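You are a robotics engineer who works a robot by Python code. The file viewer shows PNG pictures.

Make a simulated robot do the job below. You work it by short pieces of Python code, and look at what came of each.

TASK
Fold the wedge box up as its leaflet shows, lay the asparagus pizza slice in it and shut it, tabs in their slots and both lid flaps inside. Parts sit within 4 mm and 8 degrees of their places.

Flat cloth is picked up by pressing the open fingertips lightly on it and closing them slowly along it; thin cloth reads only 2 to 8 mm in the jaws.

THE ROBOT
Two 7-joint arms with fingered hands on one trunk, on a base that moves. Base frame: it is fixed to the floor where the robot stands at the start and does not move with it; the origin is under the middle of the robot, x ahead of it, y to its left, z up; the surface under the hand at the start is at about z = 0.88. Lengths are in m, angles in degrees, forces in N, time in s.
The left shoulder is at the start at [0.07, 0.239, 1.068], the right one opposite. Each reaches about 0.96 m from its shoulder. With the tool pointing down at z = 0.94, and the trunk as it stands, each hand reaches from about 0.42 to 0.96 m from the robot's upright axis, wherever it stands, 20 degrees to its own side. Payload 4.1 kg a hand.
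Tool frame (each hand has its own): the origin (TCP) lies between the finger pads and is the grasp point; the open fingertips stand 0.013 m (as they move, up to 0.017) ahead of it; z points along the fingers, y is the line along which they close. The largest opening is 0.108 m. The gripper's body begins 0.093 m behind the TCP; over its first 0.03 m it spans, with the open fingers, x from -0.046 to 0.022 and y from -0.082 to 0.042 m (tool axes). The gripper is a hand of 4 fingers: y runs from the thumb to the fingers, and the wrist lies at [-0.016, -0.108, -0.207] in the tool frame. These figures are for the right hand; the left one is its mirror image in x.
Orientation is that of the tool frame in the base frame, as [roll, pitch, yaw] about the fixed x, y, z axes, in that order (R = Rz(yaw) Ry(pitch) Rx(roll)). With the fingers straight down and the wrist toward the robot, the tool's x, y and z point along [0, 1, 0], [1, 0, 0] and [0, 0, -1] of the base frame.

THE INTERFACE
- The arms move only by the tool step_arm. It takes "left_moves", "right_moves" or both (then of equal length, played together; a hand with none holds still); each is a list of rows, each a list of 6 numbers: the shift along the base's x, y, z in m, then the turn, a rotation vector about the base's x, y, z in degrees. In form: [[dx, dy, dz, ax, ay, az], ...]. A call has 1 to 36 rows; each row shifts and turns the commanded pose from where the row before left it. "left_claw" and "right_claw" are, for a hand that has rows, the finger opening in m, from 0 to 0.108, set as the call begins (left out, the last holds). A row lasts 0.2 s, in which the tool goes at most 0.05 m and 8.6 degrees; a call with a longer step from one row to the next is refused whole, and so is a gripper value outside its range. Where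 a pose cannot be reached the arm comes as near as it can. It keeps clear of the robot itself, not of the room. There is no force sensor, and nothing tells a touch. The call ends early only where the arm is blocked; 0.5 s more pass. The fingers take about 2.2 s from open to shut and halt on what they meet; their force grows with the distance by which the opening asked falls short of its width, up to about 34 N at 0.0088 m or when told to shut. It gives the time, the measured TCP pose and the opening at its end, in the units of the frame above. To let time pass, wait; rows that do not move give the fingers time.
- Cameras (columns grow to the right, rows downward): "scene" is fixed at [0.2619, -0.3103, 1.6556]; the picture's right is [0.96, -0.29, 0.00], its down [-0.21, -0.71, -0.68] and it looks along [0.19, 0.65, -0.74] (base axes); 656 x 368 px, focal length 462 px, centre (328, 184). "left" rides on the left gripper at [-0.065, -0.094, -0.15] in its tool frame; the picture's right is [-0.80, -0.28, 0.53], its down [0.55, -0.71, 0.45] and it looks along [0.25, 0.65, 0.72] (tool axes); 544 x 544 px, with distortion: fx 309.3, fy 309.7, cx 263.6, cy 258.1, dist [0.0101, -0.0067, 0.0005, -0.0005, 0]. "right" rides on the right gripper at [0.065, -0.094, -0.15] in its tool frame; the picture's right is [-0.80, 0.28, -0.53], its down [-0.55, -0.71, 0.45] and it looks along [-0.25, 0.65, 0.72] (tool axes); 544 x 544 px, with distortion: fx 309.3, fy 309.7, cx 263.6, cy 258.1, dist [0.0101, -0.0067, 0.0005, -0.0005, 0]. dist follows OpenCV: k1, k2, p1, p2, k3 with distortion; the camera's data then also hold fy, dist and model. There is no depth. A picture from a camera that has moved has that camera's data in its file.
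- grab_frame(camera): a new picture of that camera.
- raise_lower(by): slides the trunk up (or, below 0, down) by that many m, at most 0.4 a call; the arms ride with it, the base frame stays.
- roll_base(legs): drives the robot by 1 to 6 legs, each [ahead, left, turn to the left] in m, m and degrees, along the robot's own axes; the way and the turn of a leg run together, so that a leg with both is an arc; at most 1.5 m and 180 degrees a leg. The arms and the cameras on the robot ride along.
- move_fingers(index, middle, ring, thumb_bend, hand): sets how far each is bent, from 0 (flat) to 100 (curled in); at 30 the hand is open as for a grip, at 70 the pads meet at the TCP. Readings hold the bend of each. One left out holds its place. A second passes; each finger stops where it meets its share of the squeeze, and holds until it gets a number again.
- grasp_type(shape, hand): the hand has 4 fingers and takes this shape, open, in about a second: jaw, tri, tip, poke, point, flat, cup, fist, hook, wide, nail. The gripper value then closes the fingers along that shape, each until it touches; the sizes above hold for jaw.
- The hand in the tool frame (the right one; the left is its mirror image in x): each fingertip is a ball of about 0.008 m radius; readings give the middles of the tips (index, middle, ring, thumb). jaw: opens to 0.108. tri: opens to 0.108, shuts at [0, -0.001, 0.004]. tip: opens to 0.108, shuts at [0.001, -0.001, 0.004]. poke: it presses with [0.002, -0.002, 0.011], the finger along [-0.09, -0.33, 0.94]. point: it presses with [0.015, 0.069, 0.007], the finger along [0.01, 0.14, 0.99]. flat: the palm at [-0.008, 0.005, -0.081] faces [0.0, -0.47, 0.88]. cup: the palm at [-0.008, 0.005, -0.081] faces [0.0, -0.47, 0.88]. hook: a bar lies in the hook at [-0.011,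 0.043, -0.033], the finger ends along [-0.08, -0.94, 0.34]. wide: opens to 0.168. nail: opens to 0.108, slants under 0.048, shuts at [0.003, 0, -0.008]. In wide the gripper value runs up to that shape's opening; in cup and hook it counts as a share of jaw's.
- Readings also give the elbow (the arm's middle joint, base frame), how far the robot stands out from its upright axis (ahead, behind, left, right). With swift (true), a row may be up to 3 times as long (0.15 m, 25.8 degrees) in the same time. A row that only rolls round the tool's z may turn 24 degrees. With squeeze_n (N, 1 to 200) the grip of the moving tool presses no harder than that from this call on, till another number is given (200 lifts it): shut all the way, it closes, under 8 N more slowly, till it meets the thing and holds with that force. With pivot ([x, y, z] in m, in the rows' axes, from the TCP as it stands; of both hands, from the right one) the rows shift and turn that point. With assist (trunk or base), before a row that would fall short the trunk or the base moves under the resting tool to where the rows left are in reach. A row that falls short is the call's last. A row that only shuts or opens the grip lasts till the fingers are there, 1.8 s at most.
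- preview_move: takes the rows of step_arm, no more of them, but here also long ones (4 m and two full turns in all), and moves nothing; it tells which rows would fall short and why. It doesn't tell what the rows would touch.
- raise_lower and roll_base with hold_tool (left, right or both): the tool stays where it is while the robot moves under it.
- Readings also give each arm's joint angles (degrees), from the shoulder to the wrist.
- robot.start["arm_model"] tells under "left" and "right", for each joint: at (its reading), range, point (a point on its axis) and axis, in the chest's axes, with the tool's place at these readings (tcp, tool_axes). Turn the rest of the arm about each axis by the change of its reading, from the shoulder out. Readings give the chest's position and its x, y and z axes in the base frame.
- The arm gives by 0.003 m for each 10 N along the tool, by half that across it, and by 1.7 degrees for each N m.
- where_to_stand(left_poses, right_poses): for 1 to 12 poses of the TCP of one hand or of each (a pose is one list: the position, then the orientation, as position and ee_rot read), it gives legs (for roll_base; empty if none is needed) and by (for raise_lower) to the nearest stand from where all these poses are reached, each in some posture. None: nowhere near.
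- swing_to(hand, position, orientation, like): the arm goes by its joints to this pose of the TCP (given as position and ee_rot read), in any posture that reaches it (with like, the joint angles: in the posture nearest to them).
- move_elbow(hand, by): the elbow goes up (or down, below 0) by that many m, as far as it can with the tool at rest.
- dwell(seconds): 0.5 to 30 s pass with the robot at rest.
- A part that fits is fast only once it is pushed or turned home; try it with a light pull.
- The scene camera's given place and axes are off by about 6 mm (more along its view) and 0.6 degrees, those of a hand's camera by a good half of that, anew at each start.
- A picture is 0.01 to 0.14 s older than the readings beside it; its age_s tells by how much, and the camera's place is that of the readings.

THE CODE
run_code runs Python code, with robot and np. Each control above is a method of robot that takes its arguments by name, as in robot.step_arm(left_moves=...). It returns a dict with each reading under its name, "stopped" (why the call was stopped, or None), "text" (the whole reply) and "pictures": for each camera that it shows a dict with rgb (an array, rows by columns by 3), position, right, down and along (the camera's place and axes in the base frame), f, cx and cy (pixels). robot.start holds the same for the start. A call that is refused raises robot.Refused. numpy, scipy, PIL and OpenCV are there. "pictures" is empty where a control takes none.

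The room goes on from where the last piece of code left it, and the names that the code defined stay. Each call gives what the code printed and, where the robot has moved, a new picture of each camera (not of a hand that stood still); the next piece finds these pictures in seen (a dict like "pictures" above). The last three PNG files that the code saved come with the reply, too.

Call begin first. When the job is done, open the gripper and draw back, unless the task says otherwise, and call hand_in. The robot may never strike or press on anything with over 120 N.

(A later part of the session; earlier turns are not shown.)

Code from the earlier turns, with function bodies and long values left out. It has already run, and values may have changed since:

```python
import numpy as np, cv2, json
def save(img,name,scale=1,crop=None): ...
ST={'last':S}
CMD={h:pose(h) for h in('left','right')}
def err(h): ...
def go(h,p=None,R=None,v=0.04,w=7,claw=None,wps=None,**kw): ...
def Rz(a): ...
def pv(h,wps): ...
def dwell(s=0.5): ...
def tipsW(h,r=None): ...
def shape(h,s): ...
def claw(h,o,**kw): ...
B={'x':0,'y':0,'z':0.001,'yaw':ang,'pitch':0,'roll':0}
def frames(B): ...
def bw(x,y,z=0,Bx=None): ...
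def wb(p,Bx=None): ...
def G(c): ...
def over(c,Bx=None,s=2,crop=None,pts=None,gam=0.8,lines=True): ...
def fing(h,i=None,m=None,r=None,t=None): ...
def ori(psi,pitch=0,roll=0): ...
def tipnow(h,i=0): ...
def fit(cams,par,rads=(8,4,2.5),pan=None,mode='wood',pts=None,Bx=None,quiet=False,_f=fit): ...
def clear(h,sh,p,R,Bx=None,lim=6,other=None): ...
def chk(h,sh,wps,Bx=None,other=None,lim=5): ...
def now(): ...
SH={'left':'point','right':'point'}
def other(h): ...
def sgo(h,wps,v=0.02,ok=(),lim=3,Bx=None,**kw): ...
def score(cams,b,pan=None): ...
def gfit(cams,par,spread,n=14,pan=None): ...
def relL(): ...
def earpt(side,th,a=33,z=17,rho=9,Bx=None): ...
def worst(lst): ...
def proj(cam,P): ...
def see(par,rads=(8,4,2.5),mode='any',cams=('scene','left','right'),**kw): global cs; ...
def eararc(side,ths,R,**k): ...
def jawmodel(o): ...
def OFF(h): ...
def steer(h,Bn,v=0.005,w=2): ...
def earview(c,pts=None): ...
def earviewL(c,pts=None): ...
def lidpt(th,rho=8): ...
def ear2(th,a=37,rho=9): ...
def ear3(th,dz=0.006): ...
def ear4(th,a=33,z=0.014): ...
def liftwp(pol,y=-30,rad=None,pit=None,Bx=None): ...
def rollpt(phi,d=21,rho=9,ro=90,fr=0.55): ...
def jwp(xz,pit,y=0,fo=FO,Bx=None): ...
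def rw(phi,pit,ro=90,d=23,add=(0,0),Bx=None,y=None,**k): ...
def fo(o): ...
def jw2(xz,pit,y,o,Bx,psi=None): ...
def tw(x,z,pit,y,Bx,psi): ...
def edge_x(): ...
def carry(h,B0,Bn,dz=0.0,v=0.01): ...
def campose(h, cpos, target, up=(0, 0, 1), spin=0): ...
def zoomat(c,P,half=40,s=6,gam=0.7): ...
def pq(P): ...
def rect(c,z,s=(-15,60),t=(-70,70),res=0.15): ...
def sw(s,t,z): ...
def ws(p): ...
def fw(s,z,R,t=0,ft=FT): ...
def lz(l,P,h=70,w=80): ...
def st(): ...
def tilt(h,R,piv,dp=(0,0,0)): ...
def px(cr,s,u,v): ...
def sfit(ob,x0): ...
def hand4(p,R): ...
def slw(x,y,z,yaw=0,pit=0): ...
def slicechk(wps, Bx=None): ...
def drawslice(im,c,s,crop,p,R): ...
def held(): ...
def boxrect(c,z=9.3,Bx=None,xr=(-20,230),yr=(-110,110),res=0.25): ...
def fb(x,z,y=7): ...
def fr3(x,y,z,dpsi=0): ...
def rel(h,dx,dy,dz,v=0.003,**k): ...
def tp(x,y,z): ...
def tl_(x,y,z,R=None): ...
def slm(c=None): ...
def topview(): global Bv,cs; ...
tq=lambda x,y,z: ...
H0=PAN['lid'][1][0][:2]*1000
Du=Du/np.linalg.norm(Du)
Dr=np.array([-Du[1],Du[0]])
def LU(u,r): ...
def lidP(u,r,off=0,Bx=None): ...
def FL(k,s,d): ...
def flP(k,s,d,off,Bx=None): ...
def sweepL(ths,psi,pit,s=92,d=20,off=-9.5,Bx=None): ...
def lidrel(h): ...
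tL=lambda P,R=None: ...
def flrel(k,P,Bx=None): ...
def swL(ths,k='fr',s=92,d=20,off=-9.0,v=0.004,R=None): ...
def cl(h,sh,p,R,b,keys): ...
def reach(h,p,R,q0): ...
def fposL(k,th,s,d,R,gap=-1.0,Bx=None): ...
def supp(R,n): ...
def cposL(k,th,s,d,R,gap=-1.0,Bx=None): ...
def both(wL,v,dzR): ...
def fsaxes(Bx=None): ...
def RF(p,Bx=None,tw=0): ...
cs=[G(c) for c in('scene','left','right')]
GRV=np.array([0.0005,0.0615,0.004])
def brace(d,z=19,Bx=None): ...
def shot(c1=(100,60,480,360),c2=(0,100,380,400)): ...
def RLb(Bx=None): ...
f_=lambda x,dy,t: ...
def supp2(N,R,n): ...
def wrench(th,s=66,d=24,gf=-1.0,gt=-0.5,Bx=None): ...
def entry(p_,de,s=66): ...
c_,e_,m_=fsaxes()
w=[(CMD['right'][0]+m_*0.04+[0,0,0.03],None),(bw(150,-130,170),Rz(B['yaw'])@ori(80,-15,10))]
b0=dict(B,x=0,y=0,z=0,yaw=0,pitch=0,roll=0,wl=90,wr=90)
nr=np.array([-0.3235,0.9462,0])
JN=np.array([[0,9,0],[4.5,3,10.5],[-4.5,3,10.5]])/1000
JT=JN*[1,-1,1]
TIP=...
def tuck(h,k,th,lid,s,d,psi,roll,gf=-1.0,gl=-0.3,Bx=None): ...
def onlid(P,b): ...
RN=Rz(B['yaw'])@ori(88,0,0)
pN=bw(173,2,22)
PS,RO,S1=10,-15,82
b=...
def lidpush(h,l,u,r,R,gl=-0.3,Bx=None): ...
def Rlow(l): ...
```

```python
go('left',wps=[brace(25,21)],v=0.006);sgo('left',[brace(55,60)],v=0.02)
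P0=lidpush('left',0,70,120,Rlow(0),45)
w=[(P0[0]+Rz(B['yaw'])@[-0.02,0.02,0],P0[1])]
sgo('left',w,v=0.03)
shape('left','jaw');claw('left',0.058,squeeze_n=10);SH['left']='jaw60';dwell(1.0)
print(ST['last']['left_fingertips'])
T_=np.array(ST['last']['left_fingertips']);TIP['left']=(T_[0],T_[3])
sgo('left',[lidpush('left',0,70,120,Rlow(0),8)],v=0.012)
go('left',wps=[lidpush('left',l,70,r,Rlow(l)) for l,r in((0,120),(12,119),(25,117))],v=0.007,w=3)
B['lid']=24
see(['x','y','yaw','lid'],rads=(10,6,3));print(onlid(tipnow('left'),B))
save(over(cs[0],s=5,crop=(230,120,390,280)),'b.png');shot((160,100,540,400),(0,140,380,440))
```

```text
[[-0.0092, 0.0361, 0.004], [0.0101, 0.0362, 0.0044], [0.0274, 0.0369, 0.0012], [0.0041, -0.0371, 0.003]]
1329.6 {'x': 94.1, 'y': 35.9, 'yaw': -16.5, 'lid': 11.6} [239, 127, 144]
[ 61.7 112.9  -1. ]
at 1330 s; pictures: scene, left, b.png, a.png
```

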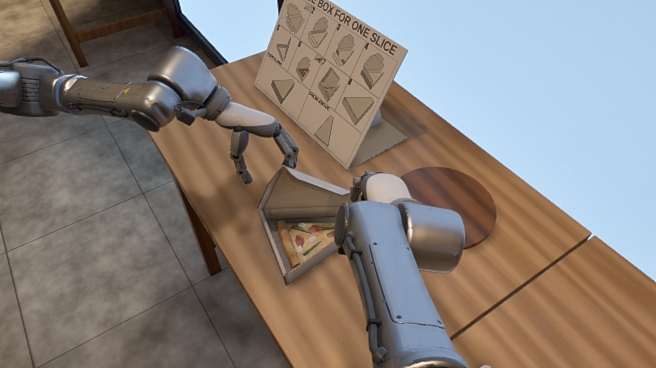

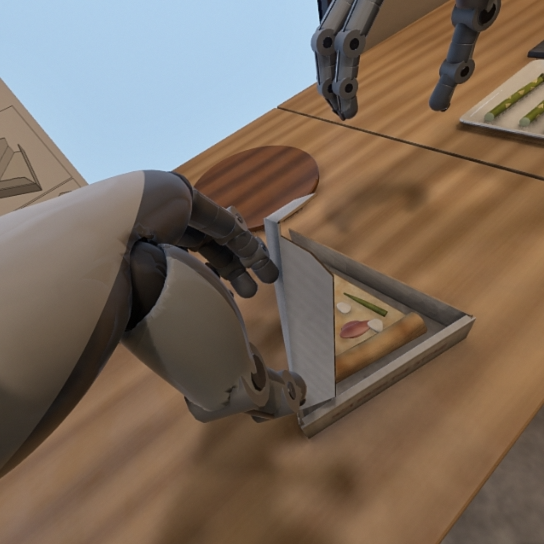

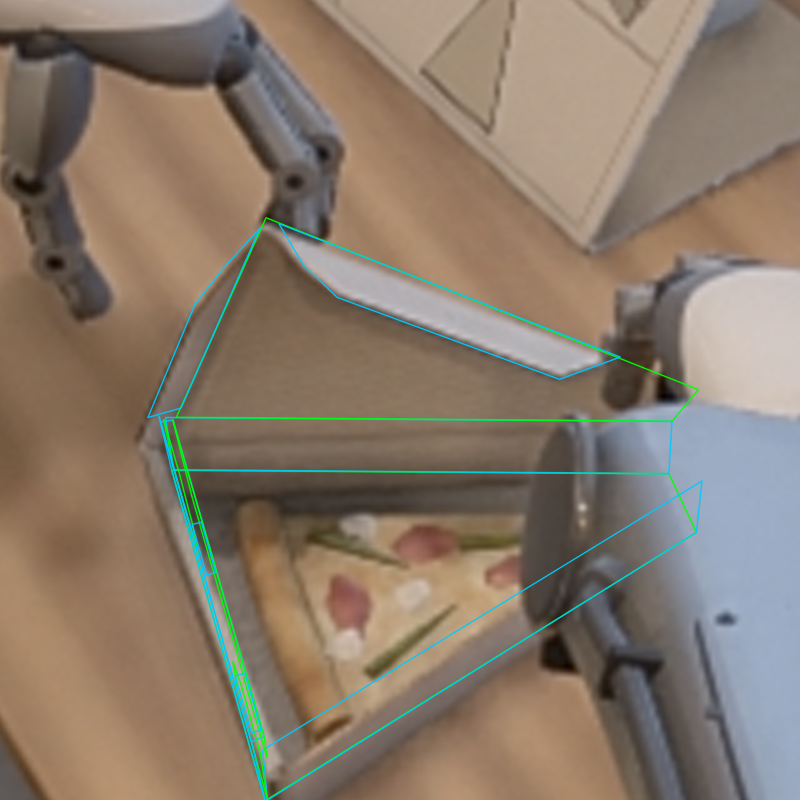

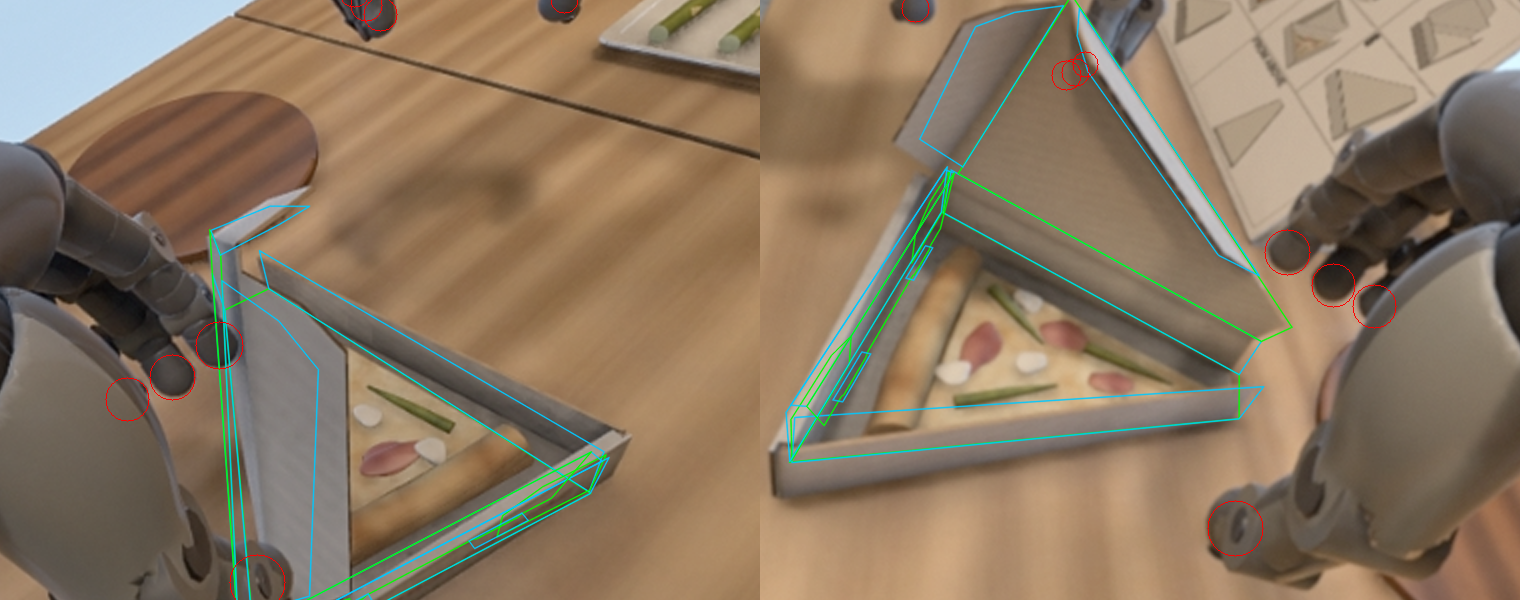

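```python
B.update(x=0.085,y=0.022,yaw=-14,lid=10)
gfit(cs,['x','y','yaw','lid'],{'x':0.008,'y':0.008,'yaw':3,'lid':4},n=10);print(onlid(tipnow('left'),B))
save(over(cs[0],s=5,crop=(230,130,390,290)),'b.png');shot((160,150,540,450),(0,140,380,440))
def RRb(Bx=None): return Rz((Bx or B)['yaw'])@ori(62,-8,0)
def braceR(d,z=21,Bx=None):
    R=RRb(Bx);return (bw(-0.9-0.5*d,-86.2-0.87*d,z,Bx or B)-R@(GRV*[-1,1,1]),R)
print(np.round(bw(0,-85,0)*1000),pv('right',[braceR(60,100),braceR(25),braceR(5)]),chk('right','f3',[braceR(60,100),braceR(25),braceR(6)],None,other('right'),10))
print(clear('right','f3',*braceR(6),dict(B,lid=46),20))
```

```text
{'x': 87.1, 'y': 22.5, 'yaw': -12.3, 'lid': 7.5} [299, 151, 308]
[ 64.9 110.8  -5.3]
[ 69. -61.   0.] every row is in reach {'idx-wr': 1.0, 'idx-er': 1.0, 'idx-ro': 0.0, 'idx-rs': 2.0, 'idx-ri': 5.0}
['idx-base 15', 'idx-wr 1', 'idx-er 1', 'idx-ro 0', 'idx-rs 2', 'idx-ri 5', 'idx-table 12']
at 1330 s; pictures: scene, b.png, a.png
```

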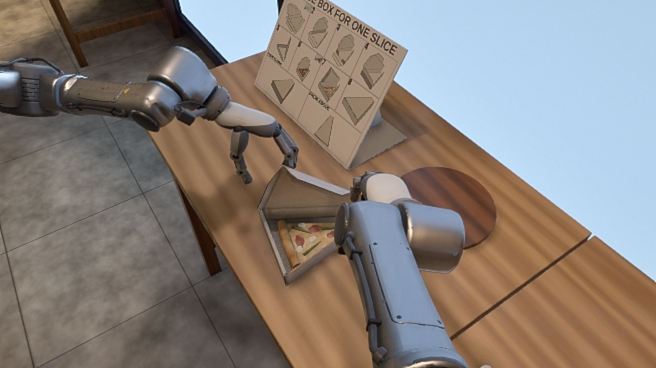

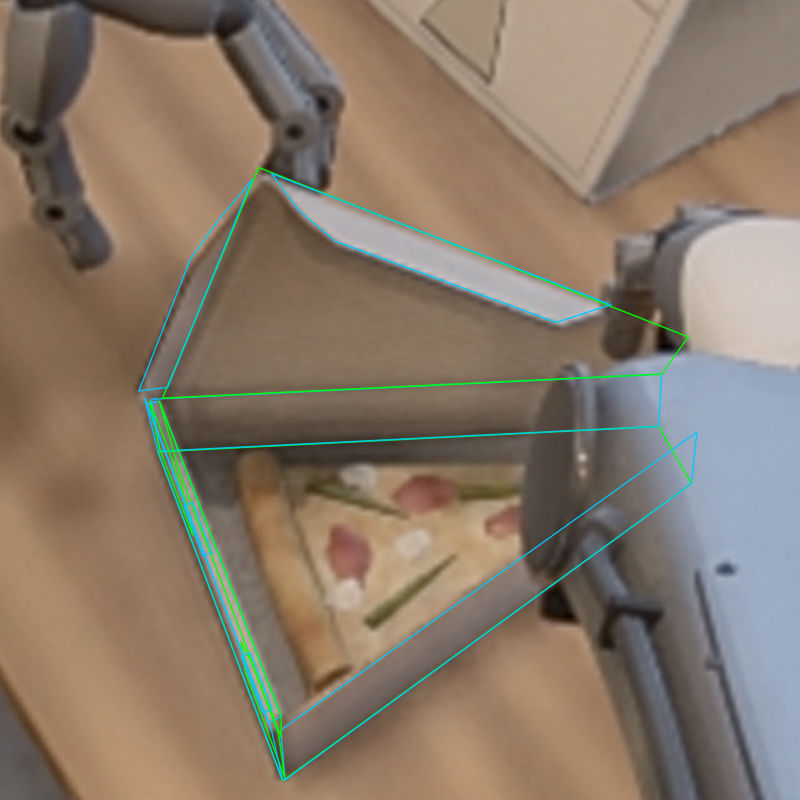

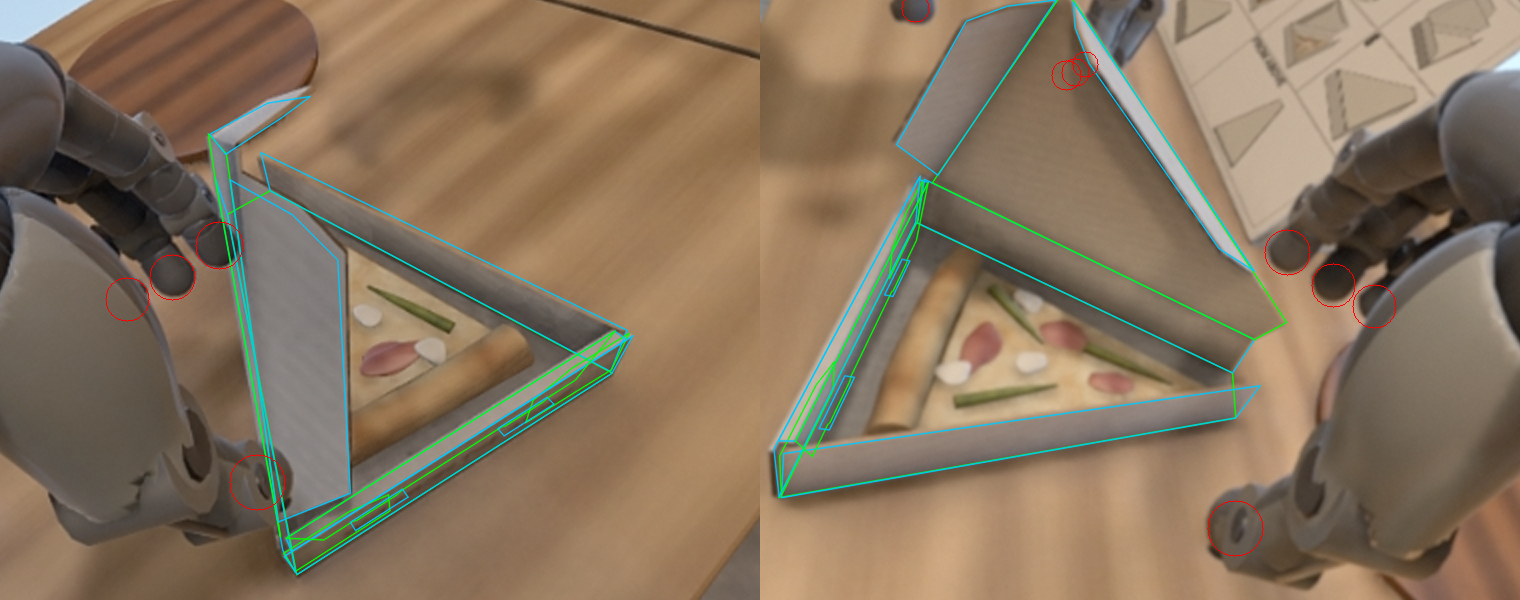

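```python
sgo('right',[(bw(70,-110,170),Rz(B['yaw'])@ori(60,-5))],v=0.03)
c=G('right');b=dict(B);fit([c],['x','y','yaw','lid'],rads=(5,3,2),mode='any',Bx=b);print(wb(c['position']))
save(np.hstack([boxrect(c,9.3,b,res=0.3),boxrect(c,1.8,b,res=0.3)]),'o.png')
claw('right',0.108);fing('right',t=97);dwell(1.0);SH['right']='f3'
sgo('right',[braceR(50,90),braceR(22)],v=0.02)
go('right',wps=[braceR(6)],v=0.004)
print(np.round([wb(t) for t in tipsW('right')],1))
see(['x','y','yaw','lid'],rads=(5,3,2))
```

```text
{'x': 88.1, 'y': 20.0, 'yaw': -11.8, 'lid': 7.2} [288]
[ -36.9 -165.7  313.2]
[[ -11.3  -87.1   23.2]
 [   5.4  -96.3   23.3]
 [  21.8 -104.    27.4]
 [ -27.9 -113.9   50.8]]
1339.5 {'x': 87.7, 'y': 24.6, 'yaw': -13.0, 'lid': 9.7} [328, 189, 173]
at 1340 s; pictures: scene, right, o.png
```

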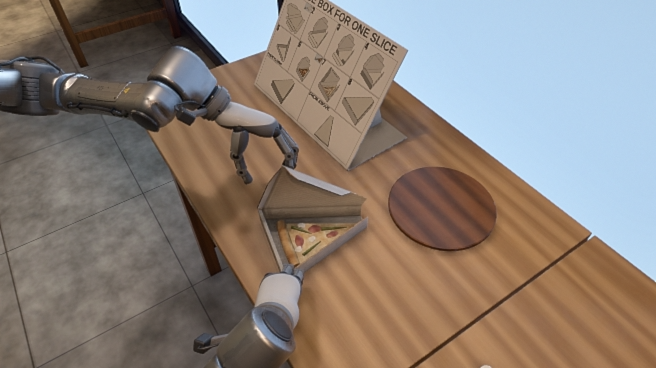

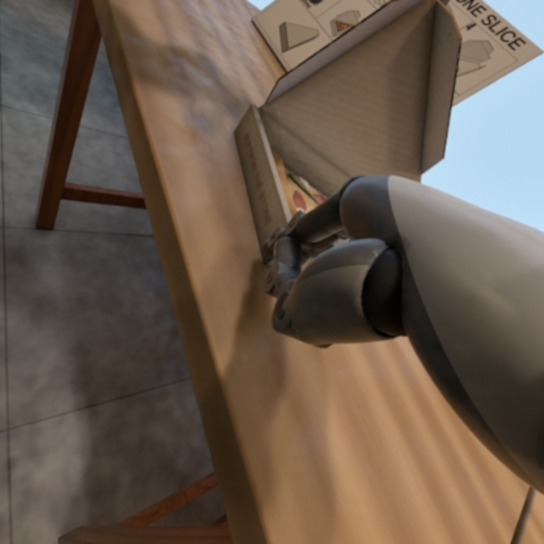

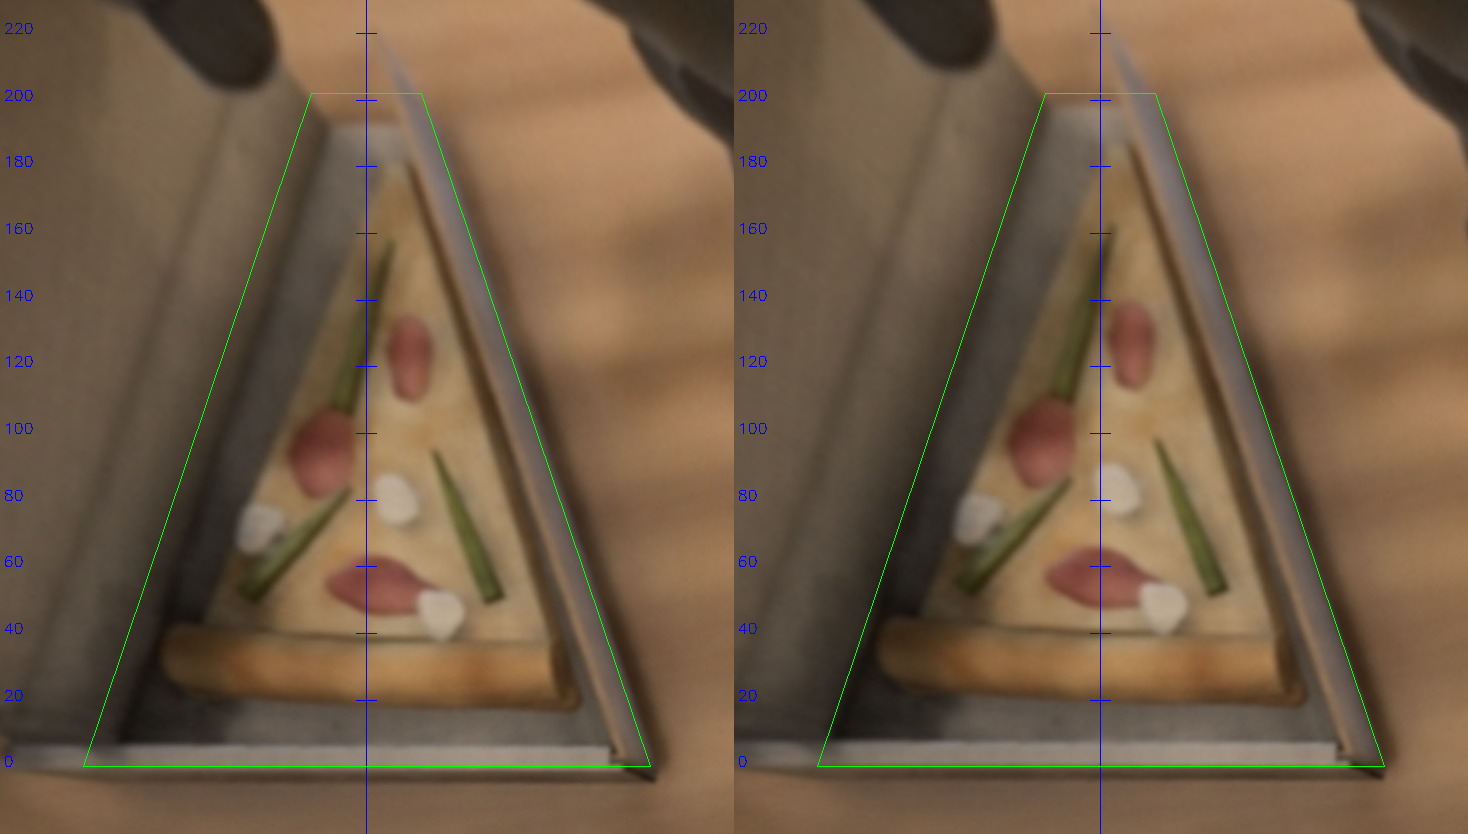

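```python
go('left',wps=[lidpush('left',l,70,r,Rlow(l),-2.5) for l,r in((14,115),(24,113),(33,110))],v=0.007,w=3)
B['lid']=31
see(['x','y','yaw','lid'],rads=(10,6,3));print(onlid(tipnow('left'),B),ST['last']['left_fingertips'][0],ST['last']['right_fingertips'][:2])
go('left',wps=[lidpush('left',l,u,r,Rlow(l),-2.0) for l,u,r in((38,76,102),(43,84,90))],v=0.006,w=3)
B['lid']=42
see(['x','y','yaw','lid'],rads=(8,5,2.5));print(onlid(tipnow('left'),B))
save(over(cs[0],s=5,crop=(230,130,390,290)),'b.png');shot((160,150,540,450),(120,0,500,300))
```

```text
1341.7 {'x': 86.1, 'y': 23.9, 'yaw': -12.5, 'lid': 32.4} [350, 120, 155]
[ 66.5 109.6  -8.6] [-0.0086, 0.0366, 0.004] [[0.0088, 0.0622, 0.0043], [-0.0103, 0.0608, 0.0036]]
1343.2 {'x': 87.3, 'y': 24.7, 'yaw': -12.8, 'lid': 42.6} [317, 109, 140]
[78.  89.3 -7.9]
at 1343 s; pictures: scene, left, b.png, a.png
```

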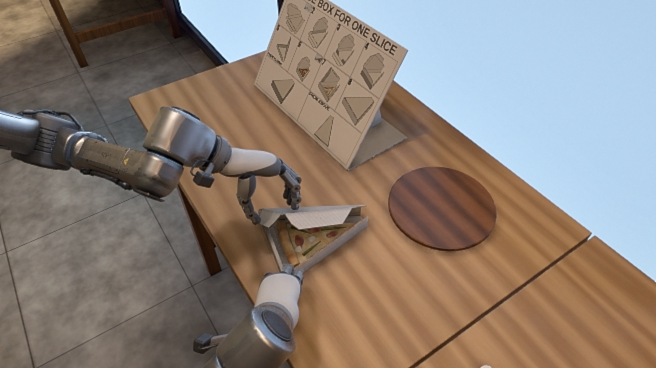

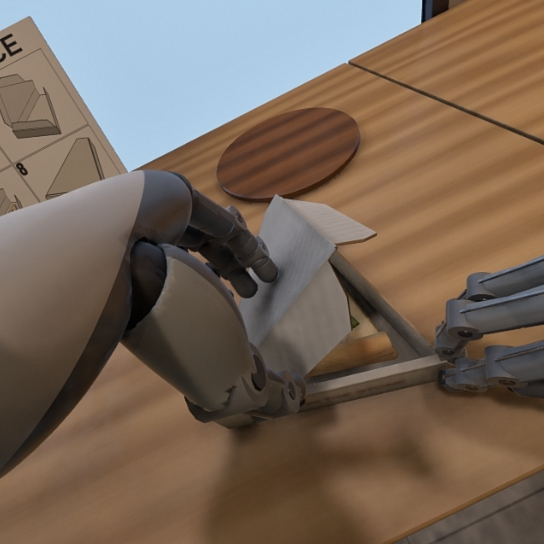

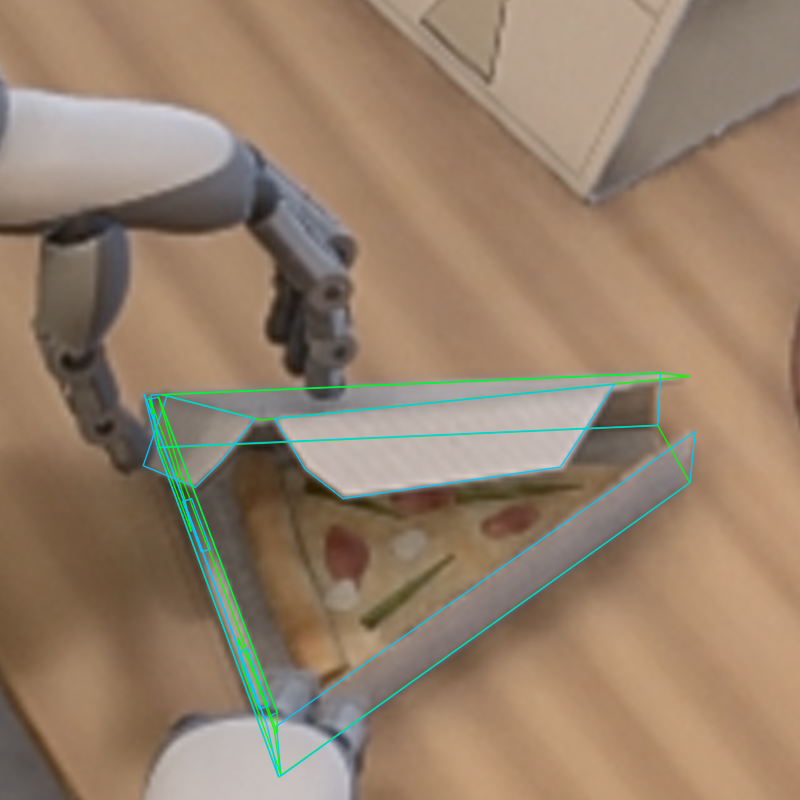

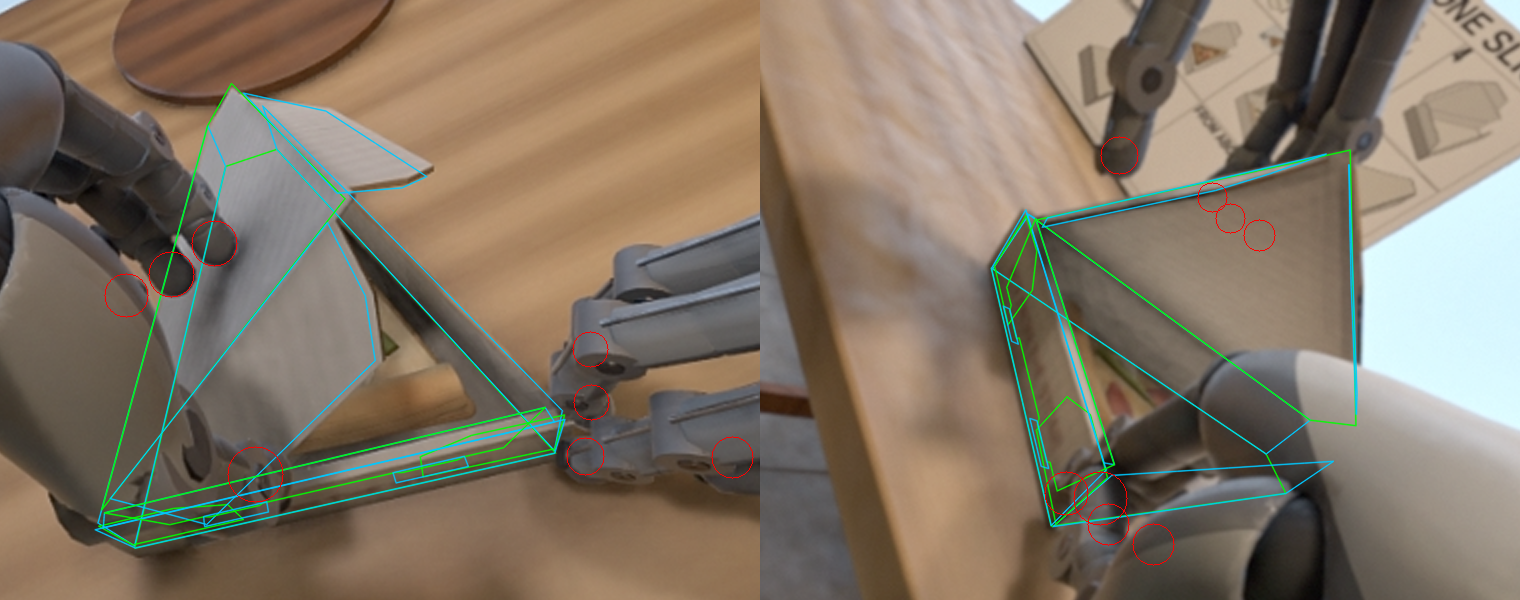

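```python
for psi,pit,ro in((88,0,0),(88,-6,5),(85,0,5),(90,-10,0),(88,0,8)):
    R=Rz(B['yaw'])@ori(psi,pit,ro);p=bw(181,2,23)
    print(psi,pit,ro,[clear('right','jaw50',p,R,dict(B,lid=l),9) for l in(44,60)],pv('right',[braceR(40,100),(bw(190,-40,130),R),(bw(192,0,23),R),(p,R)])[:90])
go('right',wps=[braceR(25)],v=0.006);sgo('right',[braceR(50,110)],v=0.02)
shape('right','jaw');claw('right',0.052,squeeze_n=10);SH['right']='jaw50'
see(['x','y','yaw','lid'],rads=(8,5,2.5));print(onlid(tipnow('left'),B))
```

```text
88 0 0 [['idx-wl -1', 'th-wr -2', 'th-lid 6', 'th-fs 6'], ['idx-wl -1', 'th-wr -2', 'th-lid 3', 'th-fs 6']] every row is in reach
88 -6 5 [['idx-wl -1', 'idx-lid 7', 'th-base 7', 'th-wr -2', 'th-table 8'], ['idx-wl -1', 'idx-lid 7', 'th-base 7', 'th-wr -2', 'th-lid 7', 'th-table 8']] every row is in reach
85 0 5 [['idx-wl -0', 'th-wr -2', 'th-lid 7', 'th-fs 8'], ['idx-wl -0', 'th-wr -2', 'th-lid 4', 'th-fs 7']] every row is in reach
90 -10 0 [['idx-wl -1', 'idx-lid 5', 'th-base 5', 'th-wr -2', 'th-table 6'], ['idx-wl -1', 'idx-lid 5', 'th-base 5', 'th-wr -2', 'th-lid 9', 'th-table 6']] every row is in reach
88 0 8 [['idx-wl -1', 'th-wr -2', 'th-lid 8'], ['idx-wl -1', 'th-wr -2', 'th-lid 5']] every row is in reach
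1349.2 {'x': 86.5, 'y': 22.4, 'yaw': -12.2, 'lid': 42.9} [303, 123, 217]
[76.6 88.8 -9. ]
at 1349 s; pictures: scene, right
```

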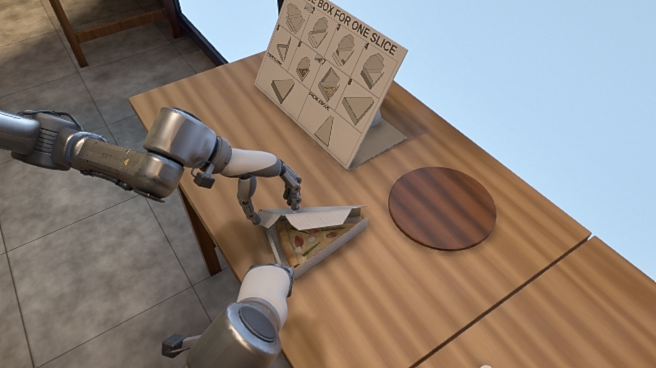

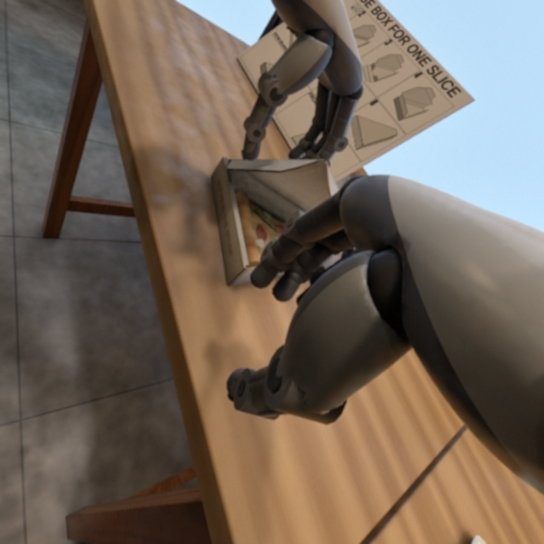

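```python
RN=Rz(B['yaw'])@ori(88,-2,7)
w=[(bw(110,-150,130),Rz(B['yaw'])@ori(80,-4,4)),(bw(205,-40,125),RN),(bw(200,1,90),RN),(bw(198,1,24),RN)]
print(pv('right',w),chk('right','jaw50',w,None,other('right'),10))
sgo('right',w[:3],v=0.03)
see(['x','y','yaw','lid'],rads=(5,3,2));print(np.round([wb(t) for t in tipsW('right')],1))
e0=err('right')[0]/1000
sgo('right',[(bw(198,1,24)-e0*[1,1,0],RN)],v=0.01,lim=1)
print(np.round([wb(t) for t in tipsW('right')],1))
rel('right',-14,0,0,v=0.003)
see(['x','y','yaw','lid'],rads=(5,3,2));print(np.round([wb(t) for t in tipsW('right')],1),ST['last']['right_fingertips'])
shot((160,100,540,400),(60,160,440,460))
```

```text
every row is in reach {'th-wr': 4.0, 'idx-wl': 4.0, 'idx-lid': 4.0}
1352.6 {'x': 88.5, 'y': 20.2, 'yaw': -12.5, 'lid': 42.4} [95, 129, 152]
[[192.   38.5  88.4]
 [210.   37.6  86.9]
 [227.   38.4  87.5]
 [200.6 -28.9  85.3]]
[[192.9  35.1  22. ]
 [211.   34.2  20.5]
 [228.   35.   21.1]
 [201.5 -32.3  18.9]]
1356.8 {'x': 87.8, 'y': 19.5, 'yaw': -12.0, 'lid': 39.9} [159, 132, 104]
[[179.3  35.6  24. ]
 [197.4  34.5  22.5]
 [214.4  35.2  23.1]
 [187.3 -31.9  20.9]] [[0.0077, 0.0331, 0.004], [-0.0104, 0.0326, 0.0033], [-0.0272, 0.0339, 0.0008], [-0.0026, -0.0341, 0.0035]]
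at 1357 s; pictures: scene, right, a.png
```

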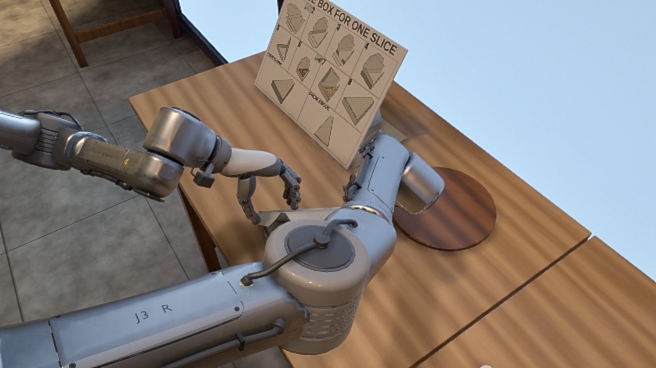

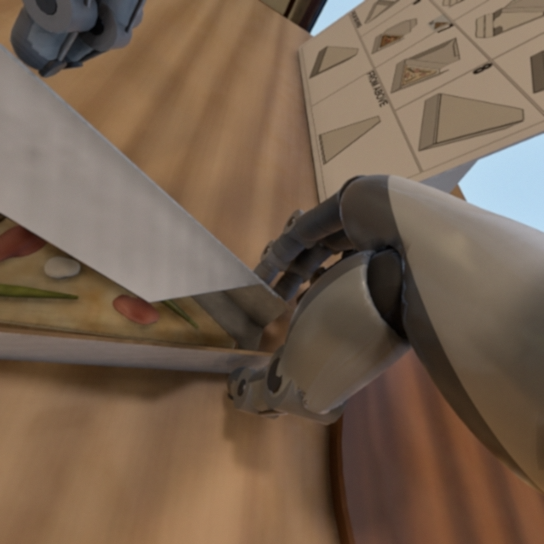

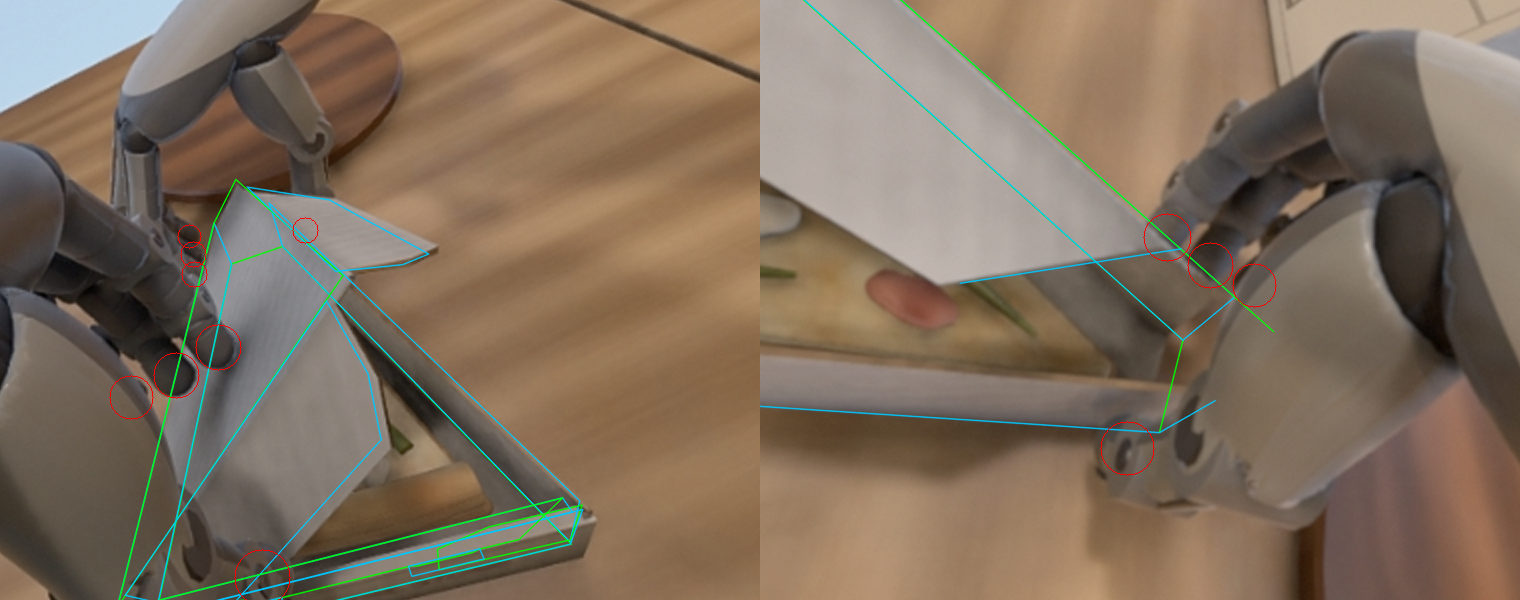

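```python
B.update(x=0.085,y=0.020,lid=42)
cs2=cs;cs=[cs2[1],cs2[2]]
gfit(cs,['x','y','yaw','lid'],{'x':0.004,'y':0.004,'yaw':2,'lid':3},n=8);cs=cs2
b=dict(B);fit([cs[1]],['x','y','yaw','lid','fr'],rads=(4,2.5),mode='any',Bx=b)
b=dict(B);fit([cs[0],cs[1]],['x','y','yaw','lid','fr'],rads=(4,2.5),mode='any',Bx=b)
print(onlid(tipnow('left'),B),flrel('fr',tipsW('left')[3]),np.round([wb(t) for t in tipsW('right')],1))
shot((160,150,540,450),(0,120,380,420))
```

```text
{'x': 88.4, 'y': 20.2, 'yaw': -12.4, 'lid': 40.0} [133, 158]
{'x': 88.9, 'y': 20.4, 'yaw': -12.6, 'lid': 39.7, 'fr': 73.6} [137]
{'x': 88.1, 'y': 19.7, 'yaw': -12.1, 'lid': 38.9, 'fr': 56.7} [158, 133]
[73.5 87.3 -6. ] [[ 84.6  32.1 -18.2]] [[178.7  36.   24. ]
 [196.7  35.1  22.5]
 [213.7  35.9  23.1]
 [187.1 -31.4  20.9]]
at 1357 s; pictures: a.png
```

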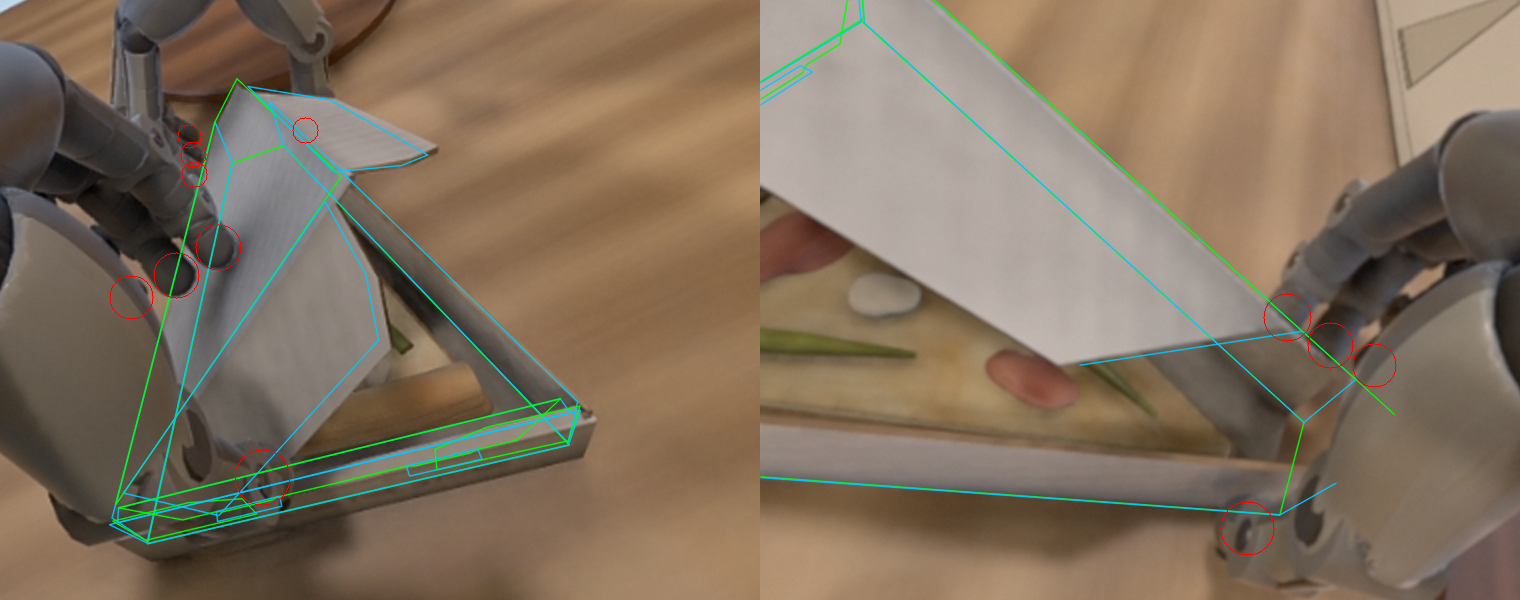

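```python
from scipy.optimize import least_squares
def pfit(obs,par,Bx=None):
    b=Bx or B;sc=[1000 if p in 'xyz' else 1 for p in par]
    def r(v):
        bb=dict(b,**{p:x/s for p,x,s in zip(par,v,sc)});return np.concatenate([proj(c,f(bb))[0]-uv for c,f,uv in obs])
    o=least_squares(r,[b[p]*s for p,s in zip(par,sc)]);b.update({p:x/s for p,x,s in zip(par,o.x,sc)});print(dict(zip(par,np.round(o.x,1).tolist())),np.round(o.fun,1))
obs=[(cs[1],lambda b:bw(-0.8,-85.5,0.3,b),(451.3,378.3)),(cs[1],lambda b:bw(-0.8,85.5,0.3,b),(235.8,430.3)),(cs[1],lambda b:flP('fs',119.6,30.3,0,b),(328,205)),(cs[1],lambda b:flP('fs',19.2,31.5,0,b),(378.3,224.3)),(cs[1],lambda b:lidP(59,156,0,b),(336,236.5))]
pfit([obs[i] for i in(0,1,3,4)],['x','y','yaw','lid'])
fit(cs[1:],['x','y','yaw','lid'],rads=(2.5,2),mode='any')
print(onlid(tipnow('left'),B),flrel('fr',tipsW('left')[3]),np.round([wb(t) for t in tipsW('right')],1))
shot((160,150,540,450),(0,120,380,420))
```

```text
{'x': 83.1, 'y': 16.9, 'yaw': -11.5, 'lid': 38.7} [ 2.2 -2.9  1.5 -1.7 -0.2  2.  -1.5  2. ]
{'x': 82.7, 'y': 18.5, 'yaw': -11.8, 'lid': 38.6} [127, 100]
[77.9 84.9 -6.8] [[ 82.7  28.2 -14.8]] [[184.3  36.9  24. ]
 [202.3  35.7  22.5]
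 [219.4  36.3  23.1]
 [191.9 -30.6  20.9]]
at 1357 s; pictures: a.png
```

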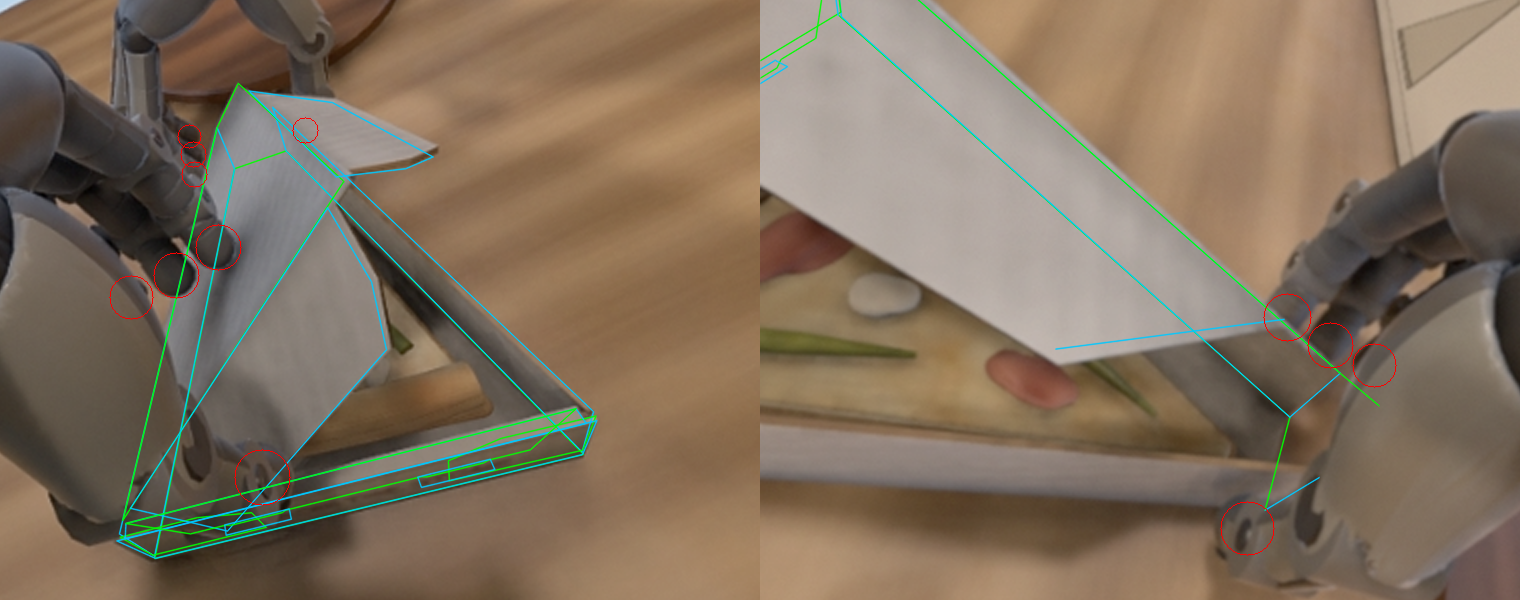

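```python
def seeL(par,spread=None,n=6):
    global cs
    cs=[G(c) for c in('scene','left','right')];print(now(),end=' ')
    gfit([cs[1]],par,spread or {'x':0.003,'y':0.003,'lid':2},n=n)
def rT1(): print('idx',onlid(tipnow('left'),B),'th',flrel('fr',tipsW('left')[3])[0],'corner',np.round(wb(flP('fr',34.5,30.3,0)),1),ST['last']['left_fingertips'][3],ST['last']['right_fingertips'][0],ST['last']['right_fingertips'][3])
w=[tuck('left','fr',th,l,S1,d,PS,RO,gl=-1.5)[:2] for th,l,d in((54,40,24),(68,41,24),(84,42,24))]
go('left',wps=w,v=0.003,w=2);B.update(fr=74,lid=42);B['x']+=0.002
seeL(['x','y','yaw','lid','fr']);rT1()
shot((160,150,540,450),(0,120,380,420))
```

```text
1359.8 {'x': 88.6, 'y': 12.0, 'yaw': -10.0, 'lid': 41.6, 'fr': 67.9} [171]
idx [85.7 83.9 -7.8] th [74.  24.9 -8.4] corner [-7.9 33.7 48.4] [0.0038, -0.0381, 0.0014] [0.0077, 0.0331, 0.004] [-0.0026, -0.0341, 0.0035]
at 1360 s; pictures: scene, left, a.png
```

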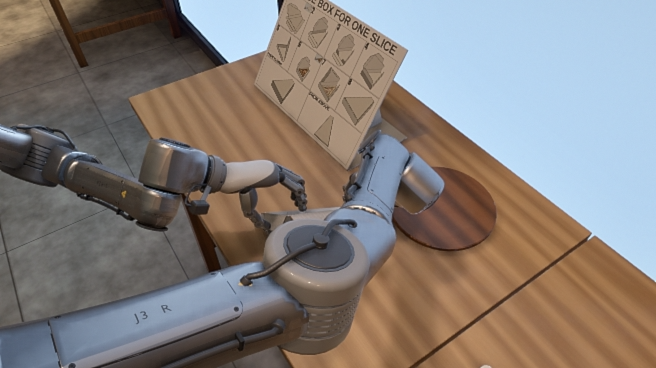

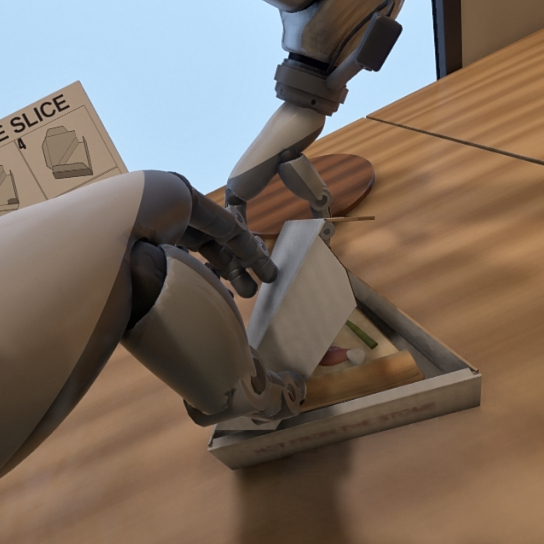

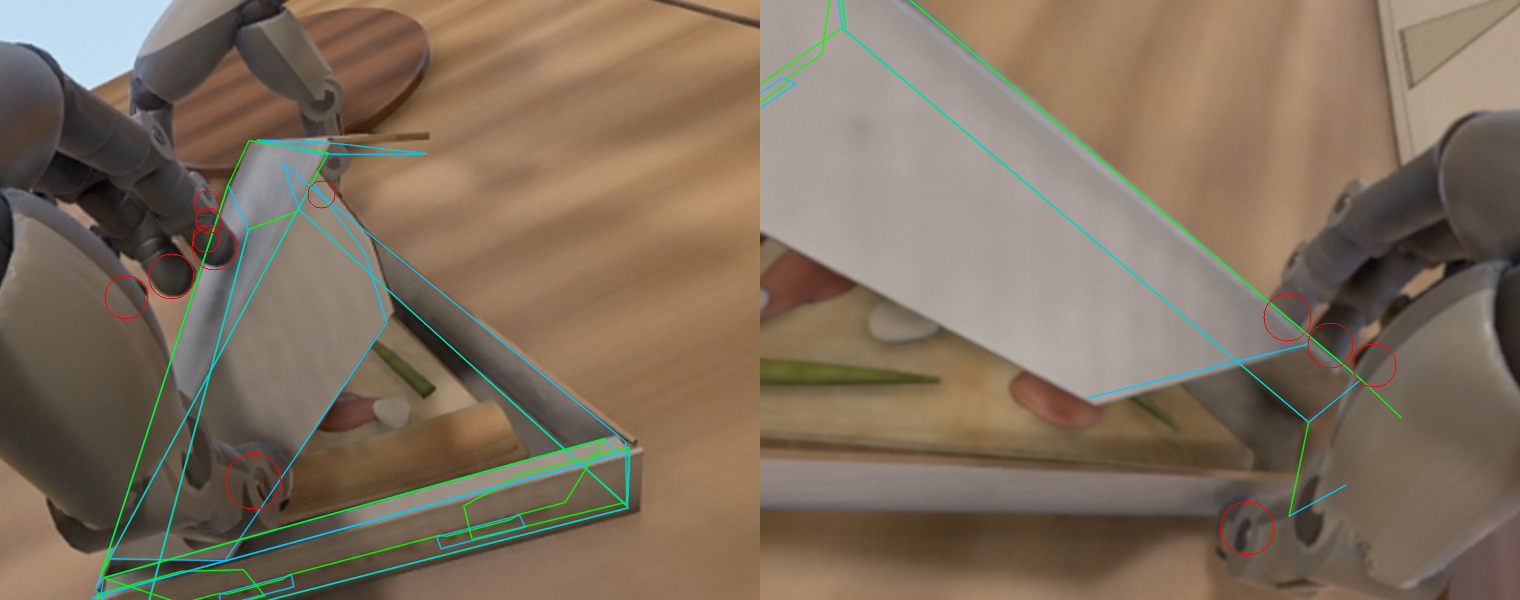

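```python
b=dict(B);gfit([cs[1]],['x','y','yaw','lid','fr','fs'],{'x':0.003,'y':0.005,'yaw':2,'lid':3},n=14);print(score([cs[1]],B,None))
b=dict(B);fit([cs[1]],['x','y','yaw','lid','fr','fs','pitch','roll','z'],rads=(6,4,2.5),mode='any',Bx=b);print(score([cs[1]],b,None))
save(np.hstack([over(cs[1],s=3,crop=(190,200,500,490),lines=False),over(cs[1],b,s=3,crop=(190,200,500,490))]),'a.png')
```

```text
{'x': 88.6, 'y': 12.0, 'yaw': -10.0, 'lid': 41.6, 'fr': 67.9, 'fs': 59.8} [170]
160
{'x': 87.8, 'y': 10.9, 'yaw': -8.6, 'lid': 38.5, 'fr': 64.0, 'fs': 220.3, 'pitch': -0.9, 'roll': 2.6, 'z': -1.7} [202]
188
at 1360 s; pictures: a.png
```

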